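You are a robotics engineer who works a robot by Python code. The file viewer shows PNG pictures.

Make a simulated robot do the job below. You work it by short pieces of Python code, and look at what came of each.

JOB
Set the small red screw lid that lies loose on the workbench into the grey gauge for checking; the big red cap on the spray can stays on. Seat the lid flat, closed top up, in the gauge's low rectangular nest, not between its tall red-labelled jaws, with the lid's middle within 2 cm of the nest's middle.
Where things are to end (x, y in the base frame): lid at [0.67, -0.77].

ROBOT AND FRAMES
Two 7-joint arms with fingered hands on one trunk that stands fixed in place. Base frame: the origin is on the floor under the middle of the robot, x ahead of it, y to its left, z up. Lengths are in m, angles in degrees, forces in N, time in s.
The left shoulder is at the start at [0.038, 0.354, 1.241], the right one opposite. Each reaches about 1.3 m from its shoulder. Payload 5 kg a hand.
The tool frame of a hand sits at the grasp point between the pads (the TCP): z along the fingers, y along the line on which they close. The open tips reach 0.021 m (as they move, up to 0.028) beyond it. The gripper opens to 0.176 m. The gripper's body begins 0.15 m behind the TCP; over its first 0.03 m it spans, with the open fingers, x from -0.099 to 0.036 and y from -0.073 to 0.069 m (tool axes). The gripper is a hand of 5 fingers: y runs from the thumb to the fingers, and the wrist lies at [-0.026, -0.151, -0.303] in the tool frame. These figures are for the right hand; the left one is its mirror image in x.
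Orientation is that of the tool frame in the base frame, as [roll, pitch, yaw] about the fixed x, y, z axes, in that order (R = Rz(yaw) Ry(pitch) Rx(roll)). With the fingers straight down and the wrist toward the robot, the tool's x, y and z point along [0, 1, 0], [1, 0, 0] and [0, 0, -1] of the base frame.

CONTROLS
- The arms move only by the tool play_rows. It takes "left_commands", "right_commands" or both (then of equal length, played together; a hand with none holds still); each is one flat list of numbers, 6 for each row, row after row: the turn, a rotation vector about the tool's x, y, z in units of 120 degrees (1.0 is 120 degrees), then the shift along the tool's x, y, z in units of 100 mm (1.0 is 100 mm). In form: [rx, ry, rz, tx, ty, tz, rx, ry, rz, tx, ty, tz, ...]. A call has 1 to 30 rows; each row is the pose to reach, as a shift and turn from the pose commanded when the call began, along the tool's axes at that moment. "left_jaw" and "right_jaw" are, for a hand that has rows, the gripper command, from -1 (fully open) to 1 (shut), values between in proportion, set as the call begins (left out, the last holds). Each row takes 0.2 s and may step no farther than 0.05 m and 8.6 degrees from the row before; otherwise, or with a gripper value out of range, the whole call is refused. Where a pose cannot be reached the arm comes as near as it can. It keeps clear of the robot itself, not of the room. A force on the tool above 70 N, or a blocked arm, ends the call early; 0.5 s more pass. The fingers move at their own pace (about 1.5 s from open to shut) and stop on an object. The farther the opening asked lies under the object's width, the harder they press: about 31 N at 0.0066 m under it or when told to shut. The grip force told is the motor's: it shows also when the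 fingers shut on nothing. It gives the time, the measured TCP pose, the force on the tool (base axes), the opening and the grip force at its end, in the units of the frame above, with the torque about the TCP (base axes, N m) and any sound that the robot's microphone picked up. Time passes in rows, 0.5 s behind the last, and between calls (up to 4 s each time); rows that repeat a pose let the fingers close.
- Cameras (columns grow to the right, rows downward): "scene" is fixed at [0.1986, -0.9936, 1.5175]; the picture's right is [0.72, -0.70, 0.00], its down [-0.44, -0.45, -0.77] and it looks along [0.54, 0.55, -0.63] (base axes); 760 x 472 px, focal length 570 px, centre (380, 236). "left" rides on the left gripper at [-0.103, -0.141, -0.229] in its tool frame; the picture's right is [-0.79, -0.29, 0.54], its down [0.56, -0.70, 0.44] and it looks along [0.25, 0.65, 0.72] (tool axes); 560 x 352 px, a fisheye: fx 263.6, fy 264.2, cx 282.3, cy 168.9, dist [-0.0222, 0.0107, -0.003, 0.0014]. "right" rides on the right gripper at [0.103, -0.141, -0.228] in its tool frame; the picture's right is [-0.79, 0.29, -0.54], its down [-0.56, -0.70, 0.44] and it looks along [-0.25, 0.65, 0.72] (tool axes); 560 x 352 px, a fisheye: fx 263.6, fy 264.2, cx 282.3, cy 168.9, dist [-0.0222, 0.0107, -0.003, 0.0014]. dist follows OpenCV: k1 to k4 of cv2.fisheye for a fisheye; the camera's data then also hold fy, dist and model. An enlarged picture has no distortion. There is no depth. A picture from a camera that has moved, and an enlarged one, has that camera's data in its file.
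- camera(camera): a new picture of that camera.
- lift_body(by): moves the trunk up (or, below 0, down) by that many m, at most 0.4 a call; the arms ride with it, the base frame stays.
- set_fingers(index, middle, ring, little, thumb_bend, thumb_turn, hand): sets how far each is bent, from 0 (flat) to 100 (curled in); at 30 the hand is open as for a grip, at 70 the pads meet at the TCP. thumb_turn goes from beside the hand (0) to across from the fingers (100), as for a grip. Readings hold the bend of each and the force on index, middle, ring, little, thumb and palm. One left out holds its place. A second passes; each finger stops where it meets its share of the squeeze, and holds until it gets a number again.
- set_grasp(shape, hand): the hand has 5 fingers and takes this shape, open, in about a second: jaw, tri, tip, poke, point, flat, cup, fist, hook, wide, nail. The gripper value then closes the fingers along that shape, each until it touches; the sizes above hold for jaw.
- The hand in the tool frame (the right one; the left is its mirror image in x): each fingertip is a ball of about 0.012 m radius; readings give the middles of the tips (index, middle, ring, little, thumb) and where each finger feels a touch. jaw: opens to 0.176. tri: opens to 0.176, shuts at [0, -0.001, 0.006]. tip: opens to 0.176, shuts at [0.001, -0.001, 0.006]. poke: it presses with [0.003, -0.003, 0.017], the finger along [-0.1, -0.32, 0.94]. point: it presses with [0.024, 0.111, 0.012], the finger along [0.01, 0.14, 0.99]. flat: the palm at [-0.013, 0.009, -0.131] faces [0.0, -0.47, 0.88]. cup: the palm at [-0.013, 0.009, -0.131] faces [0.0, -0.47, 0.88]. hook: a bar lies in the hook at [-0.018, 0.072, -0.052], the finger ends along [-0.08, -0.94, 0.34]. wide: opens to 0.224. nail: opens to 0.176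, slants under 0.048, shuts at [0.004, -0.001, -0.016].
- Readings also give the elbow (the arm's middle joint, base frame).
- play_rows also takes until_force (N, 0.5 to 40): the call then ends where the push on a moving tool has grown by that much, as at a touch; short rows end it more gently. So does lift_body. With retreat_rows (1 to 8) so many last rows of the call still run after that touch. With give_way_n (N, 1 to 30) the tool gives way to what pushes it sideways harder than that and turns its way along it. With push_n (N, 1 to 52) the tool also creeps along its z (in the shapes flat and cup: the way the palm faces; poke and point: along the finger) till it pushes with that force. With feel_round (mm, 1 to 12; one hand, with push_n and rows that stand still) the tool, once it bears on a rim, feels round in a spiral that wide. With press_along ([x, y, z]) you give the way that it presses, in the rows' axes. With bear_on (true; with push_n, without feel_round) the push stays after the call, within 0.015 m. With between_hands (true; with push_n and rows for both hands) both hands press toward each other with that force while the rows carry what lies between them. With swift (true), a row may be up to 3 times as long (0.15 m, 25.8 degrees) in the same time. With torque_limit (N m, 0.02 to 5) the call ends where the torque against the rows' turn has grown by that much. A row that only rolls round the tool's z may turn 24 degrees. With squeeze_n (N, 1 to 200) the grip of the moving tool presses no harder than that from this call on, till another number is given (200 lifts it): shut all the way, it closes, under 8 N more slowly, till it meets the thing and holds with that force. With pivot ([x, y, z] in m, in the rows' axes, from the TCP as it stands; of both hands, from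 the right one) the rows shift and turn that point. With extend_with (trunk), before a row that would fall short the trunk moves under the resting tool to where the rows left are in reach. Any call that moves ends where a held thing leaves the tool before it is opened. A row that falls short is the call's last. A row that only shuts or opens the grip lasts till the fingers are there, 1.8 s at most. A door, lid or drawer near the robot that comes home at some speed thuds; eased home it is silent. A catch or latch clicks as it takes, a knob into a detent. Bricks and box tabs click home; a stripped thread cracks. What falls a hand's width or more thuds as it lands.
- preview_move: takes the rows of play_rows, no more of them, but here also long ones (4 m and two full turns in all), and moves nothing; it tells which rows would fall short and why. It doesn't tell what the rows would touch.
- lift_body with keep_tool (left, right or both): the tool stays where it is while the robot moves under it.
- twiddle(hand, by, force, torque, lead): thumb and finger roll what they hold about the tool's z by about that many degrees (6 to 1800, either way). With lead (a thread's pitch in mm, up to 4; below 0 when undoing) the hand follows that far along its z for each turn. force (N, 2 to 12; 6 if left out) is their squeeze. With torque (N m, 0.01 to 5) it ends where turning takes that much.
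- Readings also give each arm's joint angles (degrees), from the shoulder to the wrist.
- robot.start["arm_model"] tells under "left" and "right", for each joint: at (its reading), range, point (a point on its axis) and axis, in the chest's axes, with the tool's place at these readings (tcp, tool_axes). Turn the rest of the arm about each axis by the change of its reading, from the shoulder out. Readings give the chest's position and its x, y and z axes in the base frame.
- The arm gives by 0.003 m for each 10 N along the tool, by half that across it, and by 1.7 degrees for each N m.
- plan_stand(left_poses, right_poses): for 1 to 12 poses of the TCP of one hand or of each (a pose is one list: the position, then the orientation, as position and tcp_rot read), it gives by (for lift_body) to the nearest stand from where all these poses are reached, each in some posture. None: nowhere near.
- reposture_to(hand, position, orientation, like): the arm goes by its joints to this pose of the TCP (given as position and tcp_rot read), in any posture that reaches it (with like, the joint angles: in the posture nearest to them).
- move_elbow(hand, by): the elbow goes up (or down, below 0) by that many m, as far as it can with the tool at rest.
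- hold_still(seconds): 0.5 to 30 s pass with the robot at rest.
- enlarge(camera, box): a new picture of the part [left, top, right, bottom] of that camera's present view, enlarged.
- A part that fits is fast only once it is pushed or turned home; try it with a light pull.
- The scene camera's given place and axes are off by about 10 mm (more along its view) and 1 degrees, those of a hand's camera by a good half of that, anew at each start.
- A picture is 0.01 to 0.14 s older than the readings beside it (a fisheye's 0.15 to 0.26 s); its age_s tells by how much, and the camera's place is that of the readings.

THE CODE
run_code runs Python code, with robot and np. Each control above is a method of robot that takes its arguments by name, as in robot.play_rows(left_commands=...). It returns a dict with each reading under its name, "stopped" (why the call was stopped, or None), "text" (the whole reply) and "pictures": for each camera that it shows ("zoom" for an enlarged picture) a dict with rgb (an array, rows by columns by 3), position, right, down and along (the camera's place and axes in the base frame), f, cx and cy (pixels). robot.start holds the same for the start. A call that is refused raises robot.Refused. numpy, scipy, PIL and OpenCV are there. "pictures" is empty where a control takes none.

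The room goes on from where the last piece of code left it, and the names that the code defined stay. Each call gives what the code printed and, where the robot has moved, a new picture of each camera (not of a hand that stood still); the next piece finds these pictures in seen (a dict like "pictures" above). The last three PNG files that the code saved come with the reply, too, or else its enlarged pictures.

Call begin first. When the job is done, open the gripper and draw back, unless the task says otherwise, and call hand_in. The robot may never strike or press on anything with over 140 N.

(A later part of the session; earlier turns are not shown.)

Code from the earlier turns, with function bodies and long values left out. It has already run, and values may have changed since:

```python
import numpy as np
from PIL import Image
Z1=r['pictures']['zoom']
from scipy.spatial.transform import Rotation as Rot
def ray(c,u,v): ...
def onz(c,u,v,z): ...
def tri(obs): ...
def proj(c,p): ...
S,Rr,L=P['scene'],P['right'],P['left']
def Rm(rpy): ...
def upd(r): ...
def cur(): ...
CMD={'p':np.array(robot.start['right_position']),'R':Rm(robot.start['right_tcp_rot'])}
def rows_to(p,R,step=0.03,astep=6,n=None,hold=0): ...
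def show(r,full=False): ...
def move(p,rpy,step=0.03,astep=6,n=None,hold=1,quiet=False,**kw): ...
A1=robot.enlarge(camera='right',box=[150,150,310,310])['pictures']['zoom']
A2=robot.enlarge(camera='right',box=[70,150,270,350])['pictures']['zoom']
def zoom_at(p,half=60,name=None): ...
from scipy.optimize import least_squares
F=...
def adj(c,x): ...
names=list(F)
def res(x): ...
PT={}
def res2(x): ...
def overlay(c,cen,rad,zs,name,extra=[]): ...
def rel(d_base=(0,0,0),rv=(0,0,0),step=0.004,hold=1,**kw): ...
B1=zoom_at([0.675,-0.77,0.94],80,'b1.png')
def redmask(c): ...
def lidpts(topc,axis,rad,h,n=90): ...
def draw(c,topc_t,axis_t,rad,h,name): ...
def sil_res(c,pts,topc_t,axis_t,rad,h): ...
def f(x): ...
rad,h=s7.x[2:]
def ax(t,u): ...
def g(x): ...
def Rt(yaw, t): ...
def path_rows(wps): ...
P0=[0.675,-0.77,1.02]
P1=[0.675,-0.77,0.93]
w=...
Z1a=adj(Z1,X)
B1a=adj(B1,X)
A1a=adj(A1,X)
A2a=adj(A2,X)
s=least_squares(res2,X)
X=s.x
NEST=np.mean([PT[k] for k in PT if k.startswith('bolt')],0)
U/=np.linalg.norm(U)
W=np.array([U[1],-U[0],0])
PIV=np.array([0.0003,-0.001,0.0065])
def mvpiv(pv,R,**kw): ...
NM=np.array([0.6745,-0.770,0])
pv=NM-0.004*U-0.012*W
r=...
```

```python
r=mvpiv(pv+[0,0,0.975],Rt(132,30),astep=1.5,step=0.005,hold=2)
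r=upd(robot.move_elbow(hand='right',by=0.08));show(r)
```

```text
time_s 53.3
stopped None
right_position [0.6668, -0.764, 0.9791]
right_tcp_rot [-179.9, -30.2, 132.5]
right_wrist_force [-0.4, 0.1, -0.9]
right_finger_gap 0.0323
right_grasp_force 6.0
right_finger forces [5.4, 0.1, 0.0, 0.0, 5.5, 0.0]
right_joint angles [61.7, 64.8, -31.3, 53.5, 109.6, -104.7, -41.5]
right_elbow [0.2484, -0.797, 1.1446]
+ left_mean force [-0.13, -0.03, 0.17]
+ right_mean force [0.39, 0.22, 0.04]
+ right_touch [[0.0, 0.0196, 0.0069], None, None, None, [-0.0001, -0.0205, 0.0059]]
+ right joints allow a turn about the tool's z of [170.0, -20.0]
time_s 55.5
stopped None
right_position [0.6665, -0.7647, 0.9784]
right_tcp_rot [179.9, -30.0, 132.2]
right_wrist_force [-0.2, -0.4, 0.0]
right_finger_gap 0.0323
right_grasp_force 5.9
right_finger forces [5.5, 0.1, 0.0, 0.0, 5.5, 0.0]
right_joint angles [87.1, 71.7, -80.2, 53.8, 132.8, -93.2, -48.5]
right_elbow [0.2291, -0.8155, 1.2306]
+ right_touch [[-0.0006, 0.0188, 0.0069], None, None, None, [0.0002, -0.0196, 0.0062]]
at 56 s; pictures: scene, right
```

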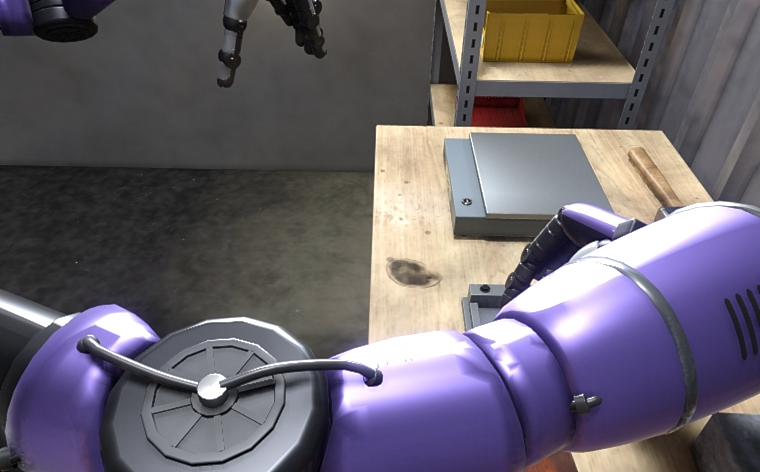

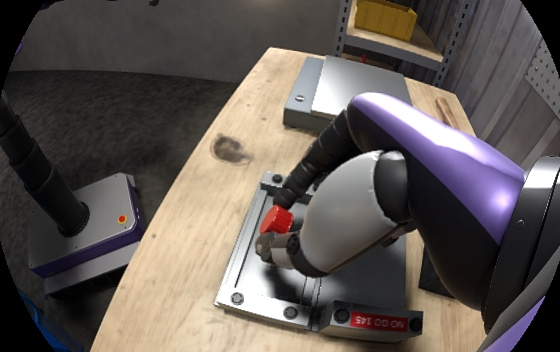

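```python
r=mvpiv(pv+[0,0,0.95],Rt(133,35),astep=1.0,step=0.004,hold=2,until_force=3)
B5=zoom_at(cur()[0],60,'b5.png')
if not r['stopped']:
    r=mvpiv(pv+[0,0,0.926],Rt(133,35),step=0.001,hold=0,until_force=1.8)
    B6=zoom_at(cur()[0],60,'b6.png')
    p,R=cur();print('pivot',p+R.apply(PIV))
```

```text
time_s 57.5
stopped None
right_position [0.667, -0.7656, 0.9538]
right_tcp_rot [-179.8, -34.8, 132.9]
right_wrist_force [0.0, -0.4, 0.5]
right_finger_gap 0.033
right_grasp_force 6.2
right_finger forces [5.9, 0.0, 0.0, 0.0, 5.9, 0.0]
right_joint angles [84.2, 67.6, -79.9, 45.7, 134.8, -97.6, -50.8]
right_elbow [0.2577, -0.8048, 1.2161]
+ left_mean force [0.61, -0.17, 0.28]
+ right_mean force [0.07, -0.02, -0.53]
+ right_touch [[-0.0009, 0.0188, 0.0074], None, None, None, [-0.0009, -0.0198, 0.0053]]
+ right joints allow a turn about the tool's z of [170.0, -10.0]
NOTE stopped/short: stopped in row 13 (right hand): the force on the tool changed by as much as was asked; the commanded pose now lies on the row's line, as far along as the tool got
time_s 60.7
stopped stopped in row 13 (right hand): the force on the tool changed by as much as was asked; the commanded pose now lies on the row's line, as far along as the tool got
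right_position [0.6684, -0.7651, 0.944]
right_tcp_rot [-179.9, -34.8, 132.8]
right_wrist_force [-0.8, 0.4, 0.3]
right_finger_gap 0.0337
right_grasp_force 6.0
right_finger forces [5.9, 0.0, 0.1, 0.1, 6.1, 0.1]
right_joint angles [83.1, 67.3, -79.5, 45.3, 134.8, -97.1, -51.6]
right_elbow [0.26, -0.8025, 1.2066]
+ right_touch [[0.0005, 0.0189, 0.0072], None, None, None, [0.0002, -0.0197, 0.0053]]
+ right joints allow a turn about the tool's z of [170.0, -10.0]
+ stopped in row 13 (right hand) the force on the tool changed by as much as was asked; the commanded pose now lies on the row's line, as far along as the tool got
pivot [ 0.665  -0.7629  0.9388]
at 61 s; pictures: scene, right, b5.png, b6.png
```

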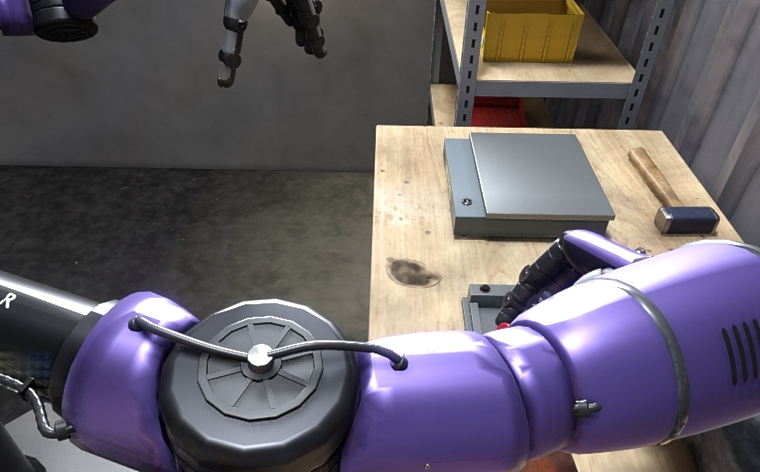

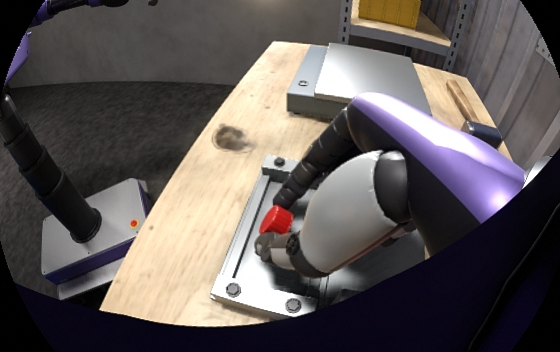

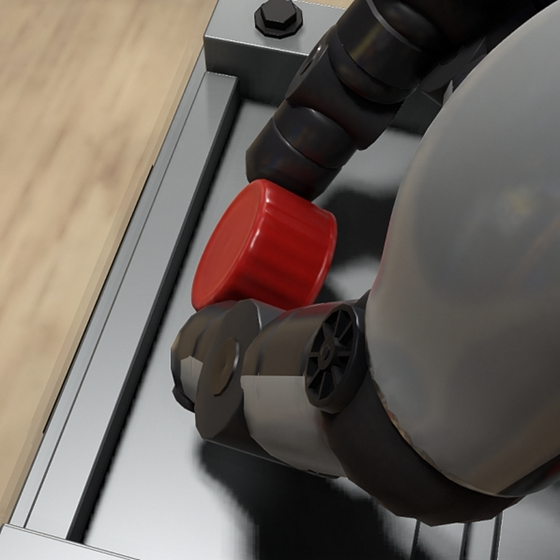

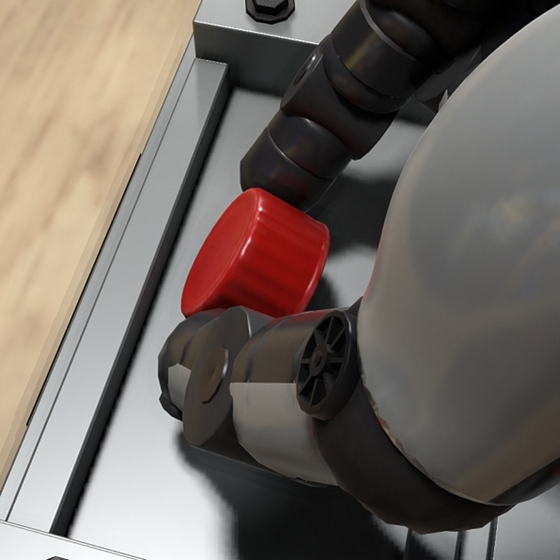

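```python
def pushmove(d,n,push,hold=2,pre=2,**kw):
    p,R=CMD['p'],CMD['R']
    dt=R.inv().apply(d)/0.1
    rows=[0.0]*6*pre
    for i in list(range(1,n+1))+[n]*hold: rows+=[0,0,0]+[float(x) for x in dt*i/n]
    r=upd(robot.play_rows(right_commands=rows,push_n=push,press_along=[float(x) for x in R.inv().apply([0,0,-1])],**kw))
    CMD['p'],CMD['R']=cur(); show(r); print('pivot',CMD['p']+CMD['R'].apply(PIV), 'u,w',(CMD['p']+CMD['R'].apply(PIV)-NM)@U,(CMD['p']+CMD['R'].apply(PIV)-NM)@W)
    return r
r=pushmove(0.006*W,6,2.5,pre=4)
B7=zoom_at(cur()[0],60,'b7.png')
```

```text
time_s 63.3
stopped None
right_position [0.6703, -0.7681, 0.9438]
right_tcp_rot [-180.0, -35.0, 133.2]
right_wrist_force [-0.2, 1.0, 1.9]
right_finger_gap 0.0341
right_grasp_force 5.6
right_finger forces [6.5, 0.0, 0.0, 0.0, 6.0, 0.0]
right_joint angles [83.2, 65.8, -79.2, 42.4, 134.5, -98.5, -52.6]
right_elbow [0.2742, -0.7954, 1.2062]
+ left_mean force [-0.25, 0.37, 0.38]
+ right_mean force [0.1, 0.53, 1.79]
+ right_touch [[0.0, 0.0196, 0.0072], None, None, None, [-0.0006, -0.02, 0.0046]]
+ right joints allow a turn about the tool's z of [170.0, -10.0]
pivot [ 0.6669 -0.7659  0.9386] u,w -0.0025279822116531262 -0.008308639706385462
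at 63 s; pictures: scene, right, b7.png
```

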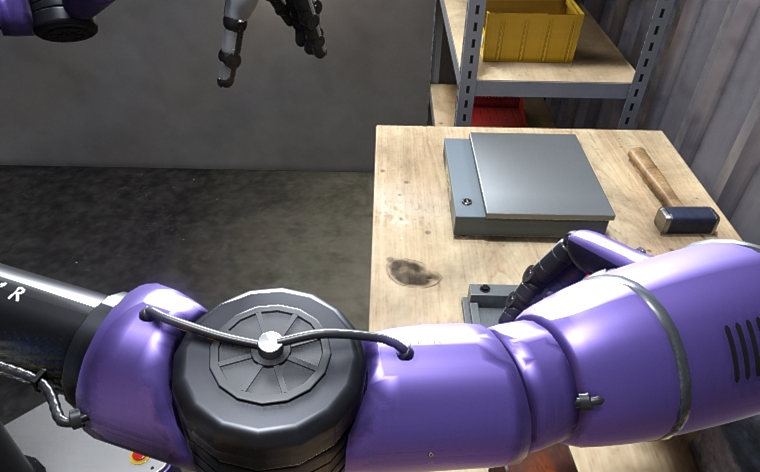

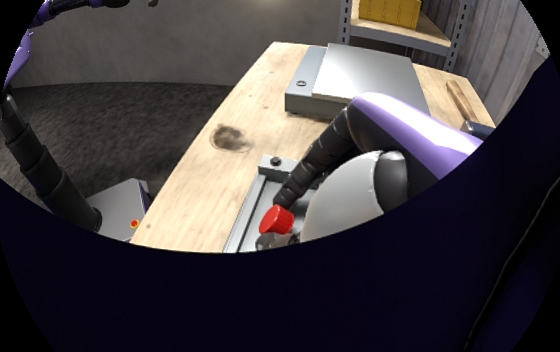

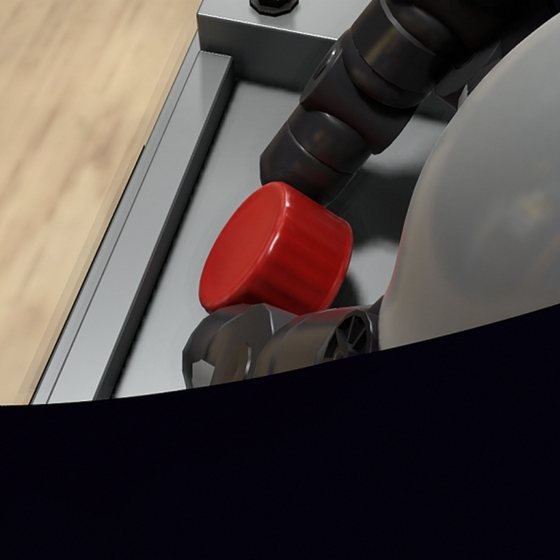

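```python
def pushmove(d,n,push,dt_deg=0,hold=2,pre=2,**kw):
    p,R=CMD['p'],CMD['R']
    dt=R.inv().apply(d)/0.1
    rows=[0.0]*6*pre
    for i in list(range(1,n+1))+[n]*hold: rows+=[0,dt_deg*i/n/120,0]+[float(x) for x in dt*i/n]
    r=upd(robot.play_rows(right_commands=rows,push_n=push,press_along=[float(x) for x in R.inv().apply([0,0,-1])],pivot=[float(x) for x in PIV],**kw))
    CMD['p'],CMD['R']=cur(); show(r); q=CMD['p']+CMD['R'].apply(PIV); print('pivot',q,'u,w',(q-NM)@U,(q-NM)@W)
    return r
r=pushmove(0.007*W,8,2.5,dt_deg=-4)
B8=zoom_at(cur()[0],60,'b8.png')
```

```text
time_s 66.1
stopped None
right_position [0.6775, -0.7739, 0.9413]
right_tcp_rot [180.0, -31.0, 133.0]
right_wrist_force [-0.7, 0.0, 1.5]
right_finger_gap 0.0332
right_grasp_force 6.2
right_finger forces [4.6, 0.0, 0.1, 0.1, 5.5, 0.1]
right_joint angles [83.5, 67.9, -78.7, 46.7, 132.6, -94.9, -52.8]
right_elbow [0.2571, -0.8023, 1.213]
+ left_mean force [0.26, 0.2, 0.12]
+ right_mean force [-0.51, -0.62, 2.29]
+ right_touch [[0.0019, 0.0192, 0.0069], None, None, None, [0.001, -0.0199, 0.005]]
+ right joints allow a turn about the tool's z of [170.0, -10.0]
pivot [ 0.6743 -0.7719  0.9359] u,w -0.0015059442049118283 0.0012463255834991999
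at 66 s; pictures: scene, right, b8.png
```

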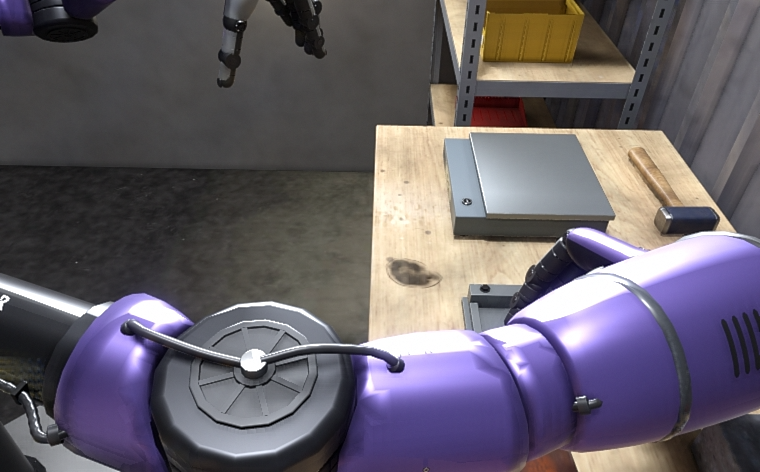

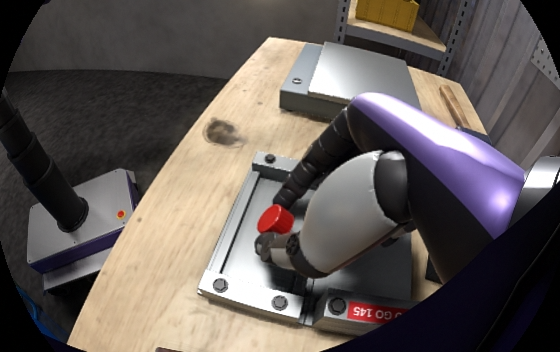

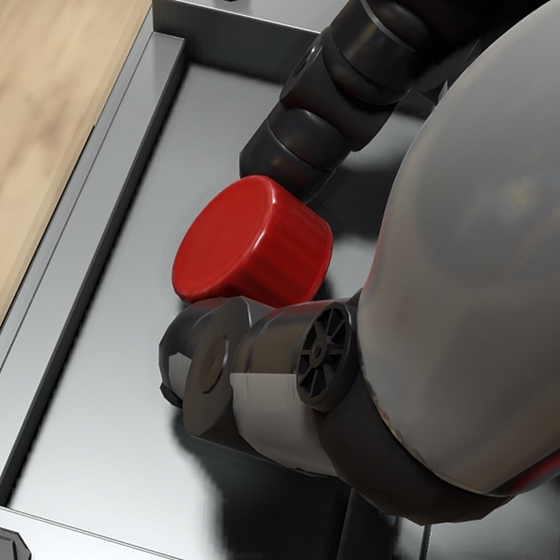

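```python
def fitlid(c,pts,t0=60):
    def g(x):
        a=ax(x[3],x[4]); d=PIV-x[:3]; off=d-a*(d@a)
        return list(sil_res(c,pts,x[:3],a,rad,h))+list(off/0.001)
    sb=least_squares(g,[0.006,0.0001,0.002,t0,1],diff_step=1e-3,x_scale=[.001,.001,.001,1,1])
    a=c['tcp'][1].apply(ax(*sb.x[3:])); print('fit',sb.x,'axis',a,'tilt',np.degrees(np.arccos(a[2])),'top',c['tcp'][0]+c['tcp'][1].apply(sb.x[:3]),'rms',np.sqrt(np.mean(sb.fun**2)))
    return sb.x
x=fitlid(B8,[(255,175),(232,184),(200,213),(178,248),(172,278),(180,298),(275,181),(305,202),(328,222),(333,245),(325,278),(312,298)])
draw(B8,x[:3],ax(*x[3:]),rad,h,'o1.png')
r=pushmove(0.005*W,8,3.0,hold=4)
B9=zoom_at(cur()[0],60,'b9.png')
```

```text
fit [ 0.0125 -0.001   0.0038 81.659   6.6154] axis [-0.5156  0.5774  0.6331] tilt 50.72026914347509 top [ 0.6682 -0.7653  0.9445] rms 0.8006936053777991
time_s 69.0
stopped None
right_position [0.6798, -0.7759, 0.9398]
right_tcp_rot [-180.0, -31.2, 133.0]
right_wrist_force [0.2, 0.4, 2.9]
right_finger_gap 0.0336
right_grasp_force 6.2
right_finger forces [5.6, 0.0, 0.0, 0.1, 5.9, 0.0]
right_joint angles [83.5, 67.0, -78.6, 44.6, 132.4, -95.7, -53.6]
right_elbow [0.2625, -0.8004, 1.2142]
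+ left_mean force [-0.13, -0.35, -0.23]
+ right_mean force [-0.62, 0.26, 1.9]
+ right_touch [[0.0014, 0.0181, 0.0077], None, None, None, [0.0008, -0.0199, 0.0051]]
+ right joints allow a turn about the tool's z of [170.0, -10.0]
pivot [ 0.6766 -0.7739  0.9344] u,w -0.0012833555577962017 0.004267303169392231
at 69 s; pictures: scene, right, o1.png, b9.png
```

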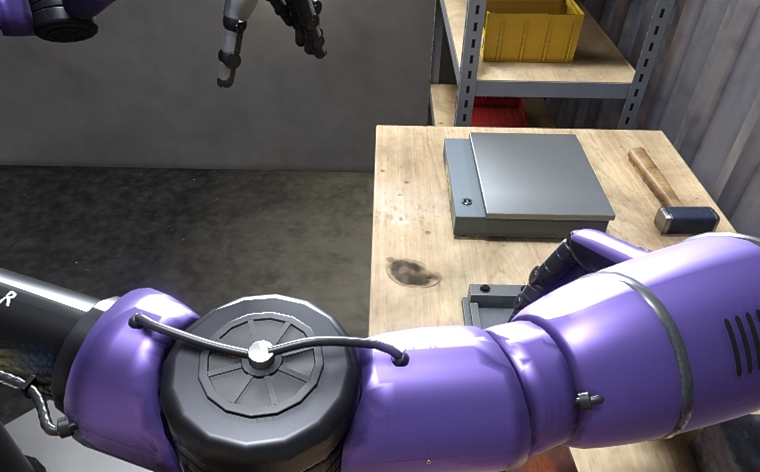

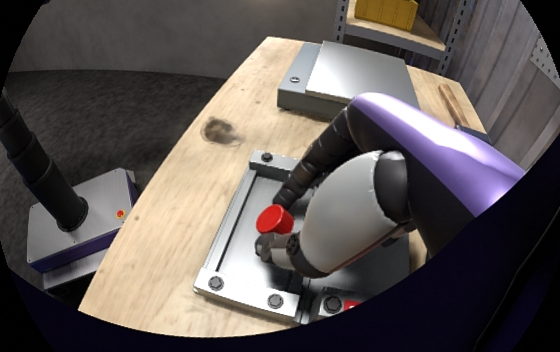

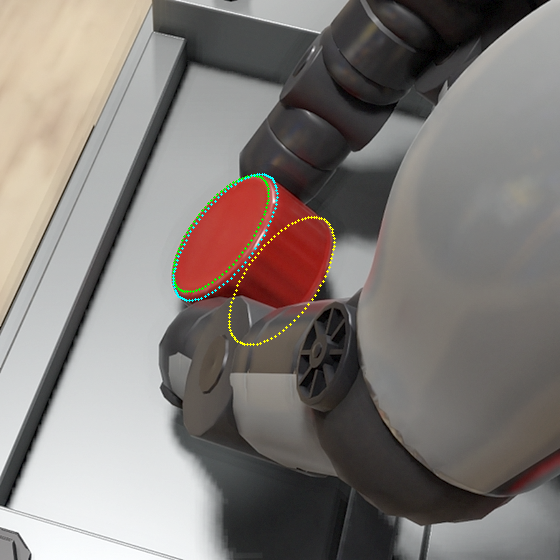

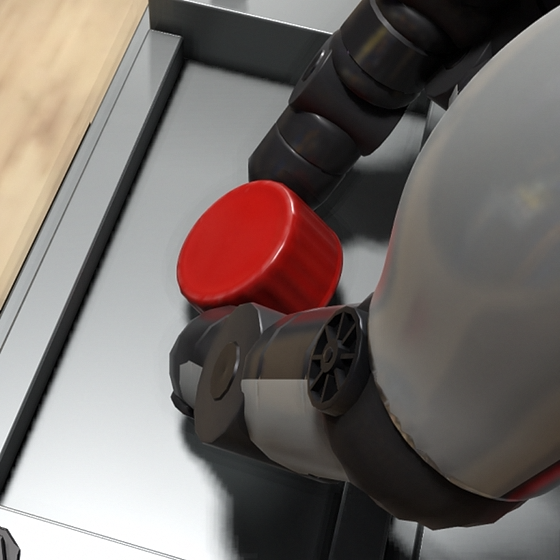

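```python
x=fitlid(B9,[(262,180),(236,187),(203,214),(182,245),(177,274),(186,298),(283,185),(312,207),(336,232),(343,258),(338,285),(328,303)])
draw(B9,x[:3],ax(*x[3:]),rad,h,'o1.png')
```

```text
fit [  0.0099  -0.0022   0.0022  70.4847 -10.0216] axis [-0.4761  0.4254  0.7696] tilt 39.67753150771046 top [ 0.6716 -0.7703  0.943 ] rms 0.9568361579022121
at 69 s; pictures: o1.png
```

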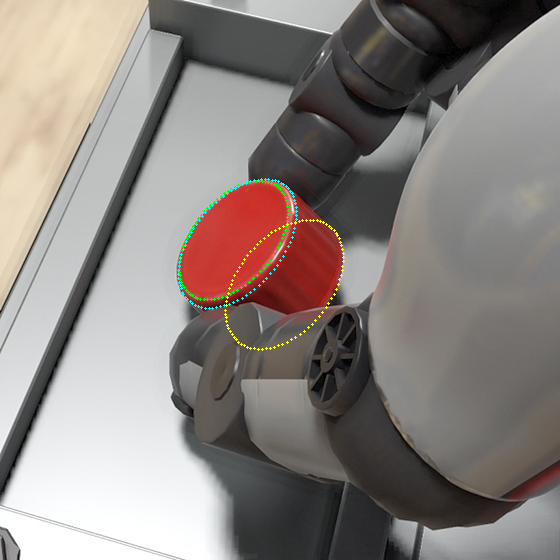

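```python
r=pushmove(0.005*W,10,3.2,dt_deg=-2,hold=8)
B10=zoom_at(cur()[0],60,'b10.png')
```

```text
time_s 73.2
stopped None
right_position [0.6827, -0.7825, 0.9368]
right_tcp_rot [179.8, -29.1, 133.1]
right_wrist_force [1.3, -1.2, 2.8]
right_finger_gap 0.0341
right_grasp_force 6.2
right_finger forces [5.4, 0.0, 0.0, 0.1, 5.6, 0.0]
right_joint angles [83.3, 67.5, -78.2, 45.8, 131.6, -94.2, -54.5]
right_elbow [0.2599, -0.7998, 1.2111]
+ left_mean force [-0.05, -0.05, -0.17]
+ right_mean force [-0.1, -0.51, 2.18]
+ right_touch [[0.0, 0.0196, 0.0072], None, None, None, [-0.0003, -0.0194, 0.0051]]
+ right joints allow a turn about the tool's z of [170.0, -10.0]
pivot [ 0.6796 -0.7807  0.9313] u,w -0.0038674906555009924 0.01119420083740507
at 73 s; pictures: scene, right, b10.png
```

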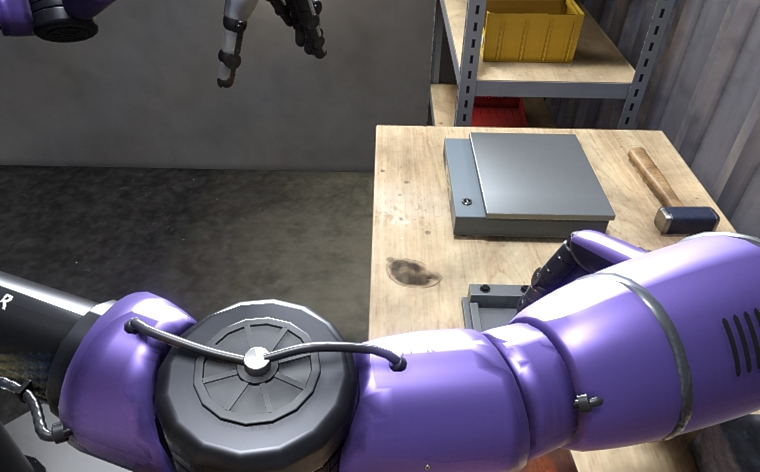

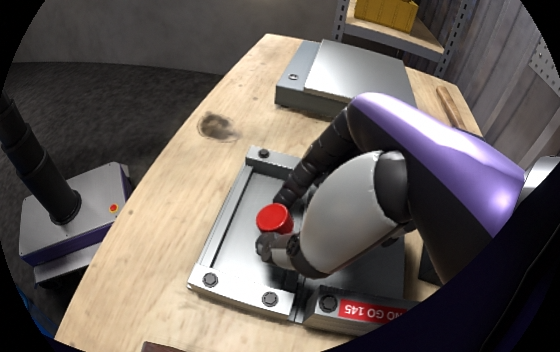

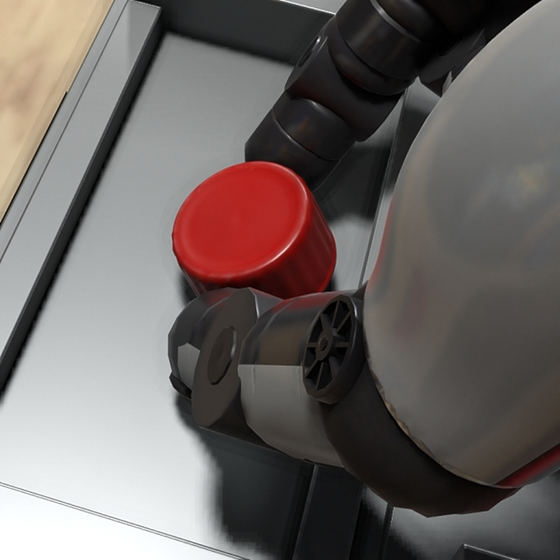

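```python
x=fitlid(B10,[(258,161),(228,167),(196,187),(177,215),(172,240),(182,270),(285,167),(306,185),(322,212),(335,243),(336,262),(330,285)],45)
r=pushmove(0.0*W,6,4.0,hold=8)
B11=zoom_at(cur()[0],60,'b11.png')
```

```text
fit [ 0.0105 -0.0004 -0.0041 48.7174 -6.8453] axis [-0.2901  0.1916  0.9376] tilt 20.347202182851817 top [ 0.6775 -0.7776  0.9455] rms 0.6925993156152922
time_s 76.9
stopped None
right_position [0.6848, -0.78, 0.9358]
right_tcp_rot [179.7, -29.1, 133.2]
right_wrist_force [0.5, -2.6, 3.8]
right_finger_gap 0.0352
right_grasp_force 5.5
right_finger forces [6.0, 0.0, 0.0, 0.1, 6.9, 0.1]
right_joint angles [83.1, 67.4, -78.0, 45.6, 131.5, -94.2, -54.6]
right_elbow [0.2597, -0.8002, 1.2111]
+ left_mean force [0.09, 0.05, -0.02]
+ right_mean force [0.86, -1.38, 3.52]
+ right_touch [[0.0001, 0.0193, 0.0065], None, None, None, [-0.0001, -0.0195, 0.0051]]
+ right joints allow a turn about the tool's z of [170.0, -10.0]
pivot [ 0.6818 -0.7782  0.9303] u,w -0.0006103876301389592 0.010901838703869108
at 77 s; pictures: scene, b11.png
```

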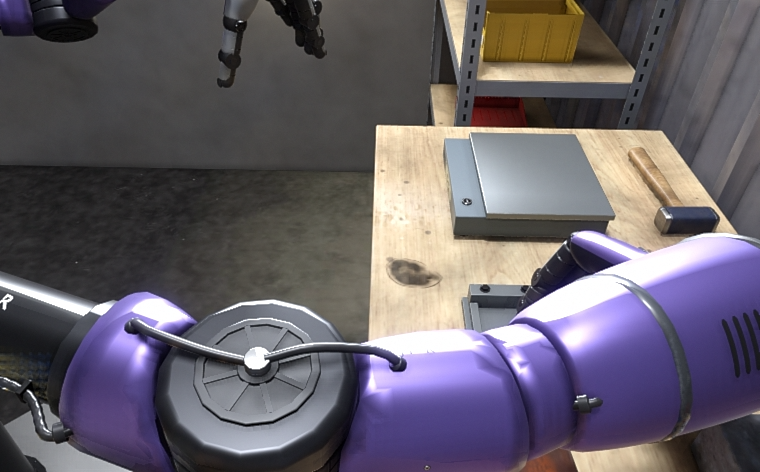

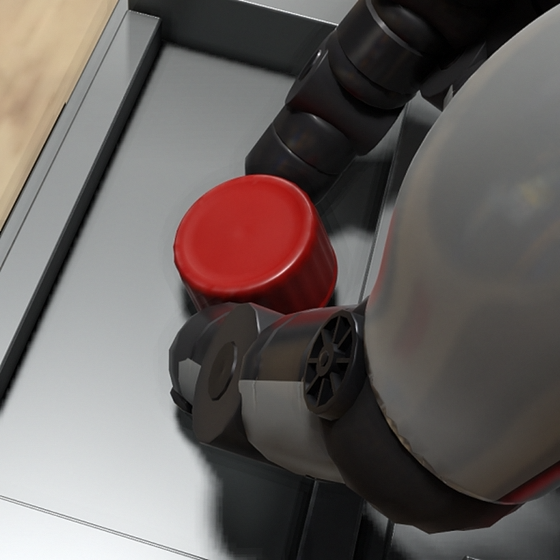

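```python
p,R=CMD['p'].copy(),CMD['R']
wps=[(p+[0,0,z]-W*w,R) for z,w in [(0.002,0),(0.0045,0),(0.0045,0.002),(0.0045,0.006),(0.0045,0.010),(0.0045,0.014),(0.0045,0.015),(0.003,0.015),(0.002,0.015)]]
r=upd(robot.play_rows(right_commands=path_rows(wps)));show(r)
CMD['p'],CMD['R']=cur()
r=pushmove(0.0*W,2,2.5,hold=4)
B12=zoom_at(cur()[0],60,'b12.png')
```

```text
time_s 78.9
stopped None
right_position [0.6742, -0.7708, 0.935]
right_tcp_rot [179.7, -29.1, 133.2]
right_wrist_force [0.4, -0.5, 3.0]
right_finger_gap 0.0349
right_grasp_force 5.8
right_finger forces [5.7, 0.1, 0.1, 0.0, 6.3, 0.0]
right_joint angles [82.0, 69.9, -77.4, 50.9, 132.0, -92.2, -52.7]
right_elbow [0.2394, -0.8103, 1.2106]
+ right_touch [[0.0014, 0.0188, 0.0058], None, None, None, [0.0004, -0.0202, 0.0053]]
+ right joints allow a turn about the tool's z of [180.0, -20.0]
time_s 80.7
stopped None
right_position [0.6741, -0.771, 0.9351]
right_tcp_rot [179.7, -29.1, 133.3]
right_wrist_force [0.1, -2.1, 2.9]
right_finger_gap 0.0337
right_grasp_force 5.4
right_finger forces [4.9, 0.0, 0.1, 0.0, 6.1, 0.0]
right_joint angles [82.0, 69.9, -77.4, 50.9, 131.9, -92.2, -52.7]
right_elbow [0.2394, -0.8103, 1.2106]
+ left_mean force [-0.14, -0.08, 0.11]
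+ right_mean force [0.09, -1.93, 2.68]
+ right_touch [[0.0004, 0.0194, 0.0072], None, None, None, [-0.0001, -0.0204, 0.0051]]
+ right joints allow a turn about the tool's z of [180.0, -20.0]
pivot [ 0.671  -0.7692  0.9296] u,w -0.00186365739213477 -0.003022671526709129
at 81 s; pictures: scene, right, b12.png
```

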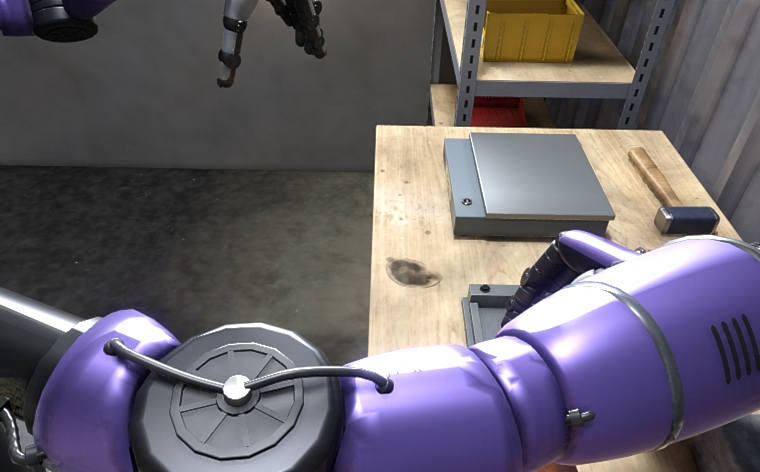

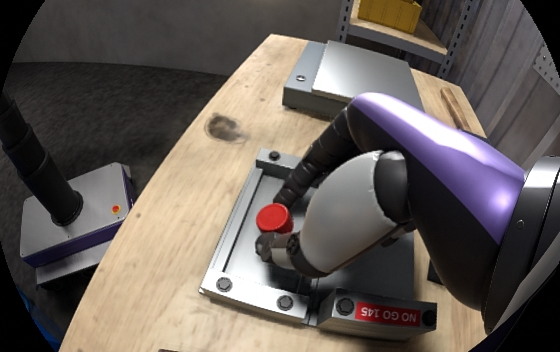

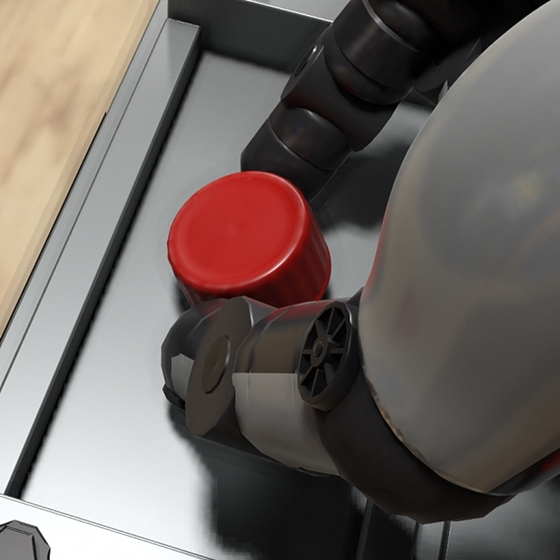

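```python
r=rel([0,0,0.0005],hold=7,right_jaw=0.45)
B13=zoom_at(cur()[0],60,'b13.png')
```

```text
time_s 83.3
stopped None
right_position [0.6723, -0.7697, 0.9358]
right_tcp_rot [179.7, -29.1, 133.2]
right_wrist_force [0.6, 0.5, 0.4]
right_finger_gap 0.0497
right_grasp_force 0.0
right_finger forces [0.0, 0.1, 0.1, 0.0, 0.0, 0.0]
right_joint angles [82.0, 70.1, -77.4, 51.2, 132.0, -92.1, -52.6]
right_elbow [0.2389, -0.8097, 1.2125]
+ left_mean force [0.14, -0.38, -0.06]
+ right_mean force [0.1, -0.09, 0.02]
+ right joints allow a turn about the tool's z of [180.0, -20.0]
at 83 s; pictures: scene, right, b13.png
```

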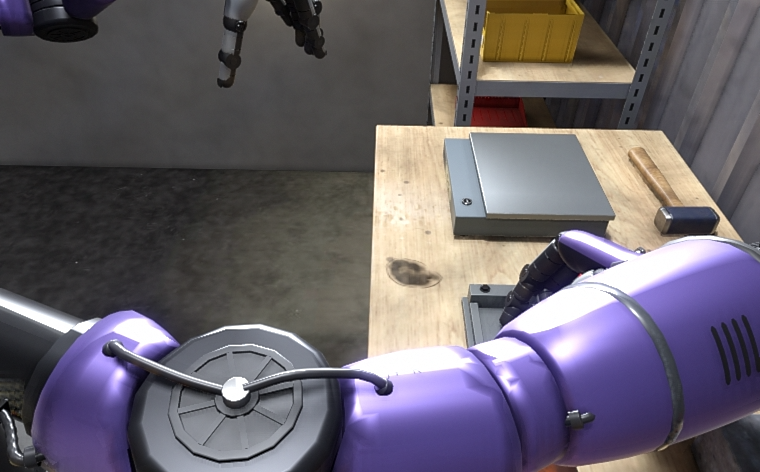

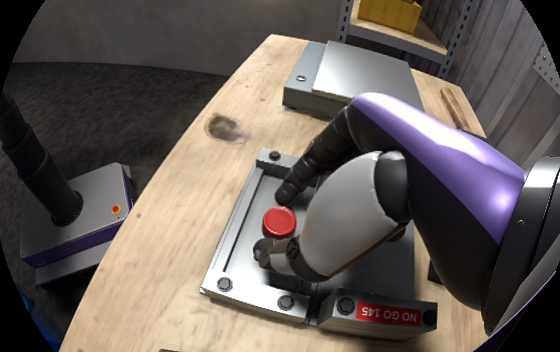

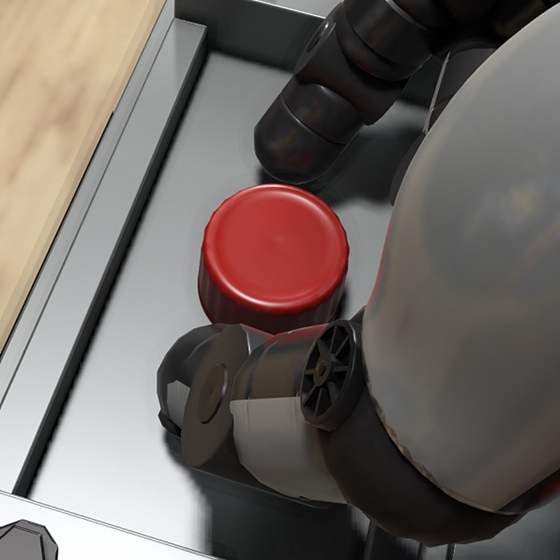

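```python
r=rel([0,0,0.002],hold=4,right_jaw=0.33,quiet=True)
r=rel([0,0,0.07],step=0.005,hold=1,until_force=4)
if not r['stopped']:
    r=move([0.70,-0.78,1.09],Rt(133,0),step=0.012,astep=2.5,hold=3)
    C1=zoom_at([0.675,-0.77,0.92],70,'c1.png')
```

```text
time_s 87.8
stopped None
right_position [0.6719, -0.7712, 1.0085]
right_tcp_rot [179.7, -29.0, 133.2]
right_wrist_force [0.0, 0.4, 0.5]
right_finger_gap 0.0576
right_grasp_force 0.1
right_finger forces [0.0, 0.1, 0.0, 0.0, 0.0, 0.0]
right_joint angles [86.7, 70.5, -74.4, 52.2, 129.0, -96.6, -47.5]
right_elbow [0.2357, -0.8161, 1.2295]
+ right joints allow a turn about the tool's z of [170.0, -20.0]
time_s 91.0
stopped None
right_position [0.6988, -0.7783, 1.0911]
right_tcp_rot [-180.0, 0.3, 133.2]
right_wrist_force [0.0, 1.2, 0.5]
right_finger_gap 0.0576
right_grasp_force 0.0
right_finger forces [0.0, 0.0, 0.1, 0.0, 0.0, 0.0]
right_joint angles [96.0, 80.9, -73.2, 78.6, 112.3, -81.0, -43.9]
right_elbow [0.1508, -0.8405, 1.2547]
+ left_mean force [0.29, -0.2, -0.04]
+ right_mean force [0.39, 0.13, 0.26]
+ right joints allow a turn about the tool's z of [200.0, -60.0]
at 91 s; pictures: scene, right, c1.png
```

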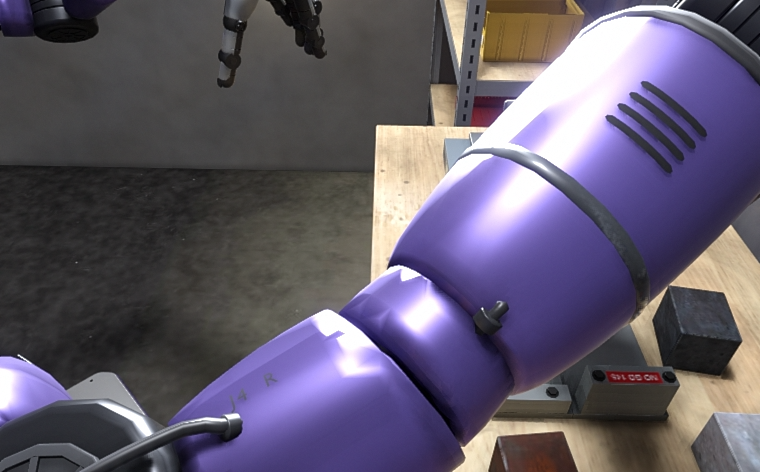

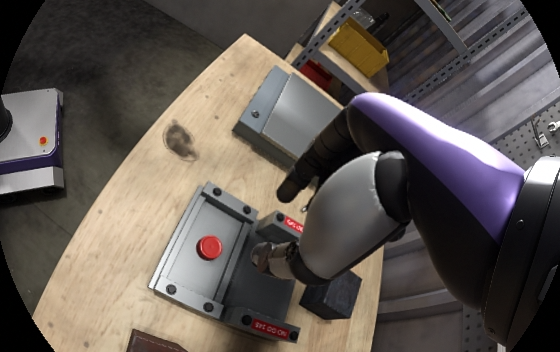

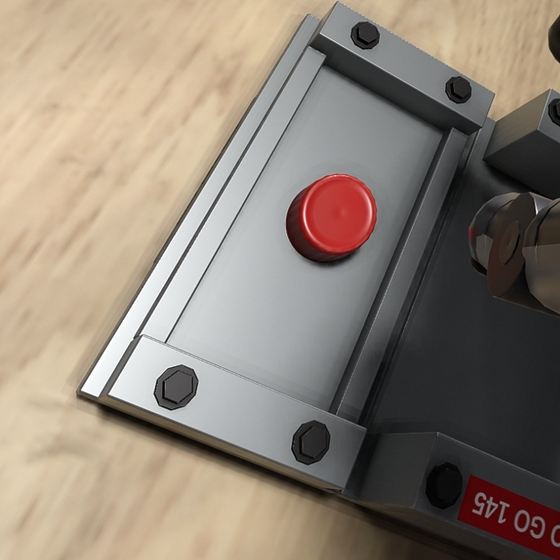

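```python
Ca=adj(C1,X)
b=[onz(Ca,u,v,0.940) for u,v in [(178,385),(313,440),(367,33),(460,88)]]
mid=np.mean(b,0); lid=onz(Ca,340,211,0.935)
print('nest mid',mid,'lid',lid,'offset',(lid-mid)@U,(lid-mid)@W)
r=move([0.4634,-0.5956,1.117],[180,0,90],step=0.02,astep=3.5,hold=2)
r=upd(robot.set_grasp(shape='jaw',hand='right'))
r=rel(hold=7,right_jaw=-1.0,squeeze_n=200)
Z3=robot.enlarge(camera='scene',box=[400,250,700,436])['pictures']['zoom']
Image.fromarray(Z3['rgb']).save('z3.png')
S2=robot.camera(camera='scene')['pictures']['scene']
d=np.abs(S2['rgb'].astype(int)-S['rgb'].astype(int)).max(2)
Image.fromarray(np.clip(d*3,0,255).astype(np.uint8)).save('diff.png')
Z4=robot.enlarge(camera='right',box=[340,200,500,352])['pictures']['zoom']
Image.fromarray(Z4['rgb']).save('z4.png')
```

```text
nest mid [ 0.6767 -0.7699  0.94  ] lid [ 0.6771 -0.769   0.935 ] offset 0.0009137681748210627 -0.0003199551947172179
time_s 95.0
stopped None
right_position [0.4624, -0.5938, 1.1169]
right_tcp_rot [-179.9, 0.1, 89.7]
right_wrist_force [-0.1, 0.6, -0.1]
right_finger_gap 0.058
right_grasp_force 0.0
right_finger forces [0.0, 0.0, 0.1, 0.0, 0.0, 0.0]
right_joint angles [99.4, 106.4, -64.8, 138.7, 91.1, -79.7, 34.3]
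right_elbow [-0.0746, -0.841, 1.2502]
+ left_mean force [0.26, 0.33, -0.01]
+ right_mean force [-0.87, 0.43, 0.05]
+ right joints allow a turn about the tool's z of [50.0, -130.0]
time_s 98.2
stopped None
right_position [0.4619, -0.5939, 1.1173]
right_tcp_rot [-180.0, 0.1, 89.9]
right_wrist_force [0.7, 0.2, 0.4]
right_finger_gap 0.1692
right_grasp_force 0.0
right_finger forces [0.0, 0.1, 0.1, 0.0, 0.0, 0.0]
right_joint angles [99.4, 106.4, -64.8, 138.7, 91.0, -79.7, 34.3]
right_elbow [-0.0721, -0.8446, 1.2488]
+ left_mean force [0.02, 0.03, -0.12]
+ right_mean force [0.17, 0.09, -0.02]
+ right joints allow a turn about the tool's z of [50.0, -130.0]
at 102 s; pictures: scene, right, z3.png, diff.png, z4.png
```

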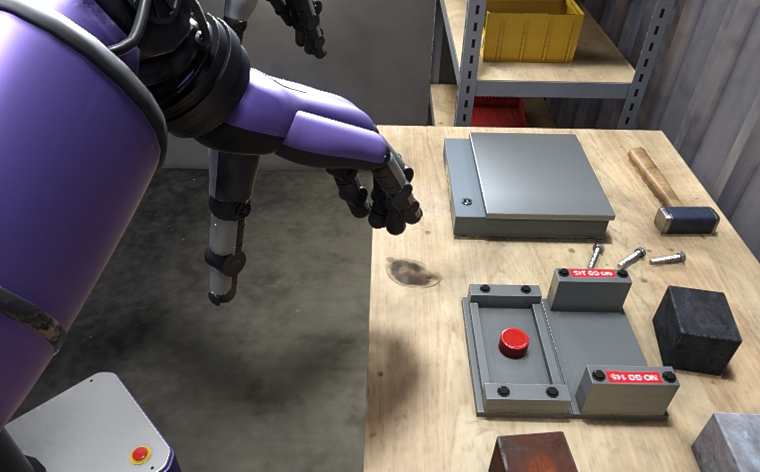

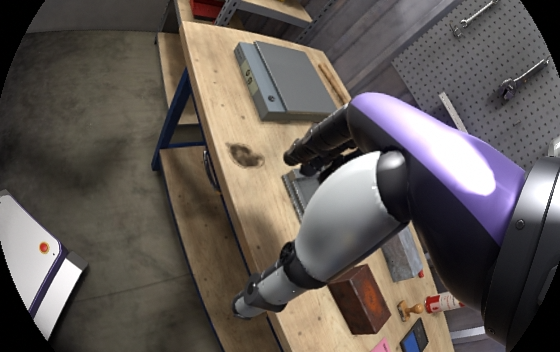

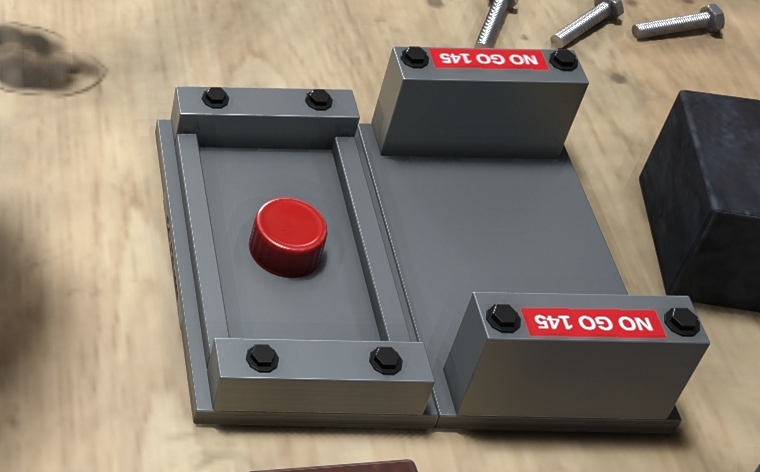

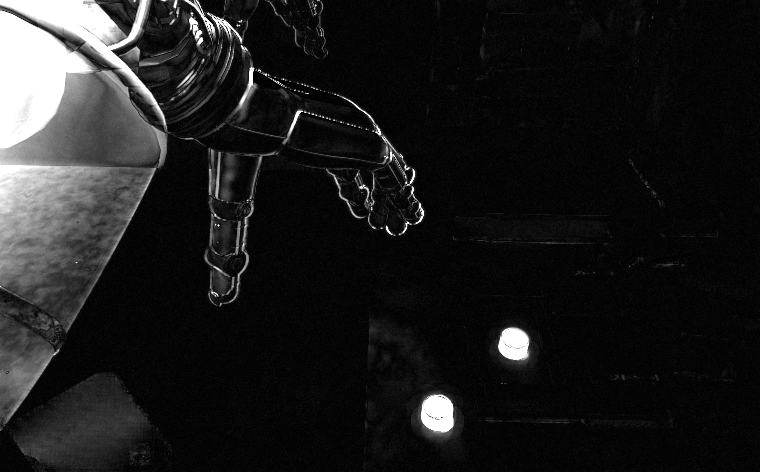

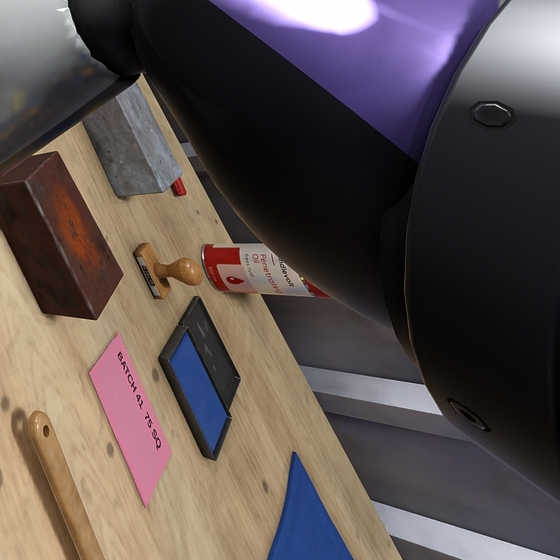

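Request:
hand_in()

```text
Handed in.
```

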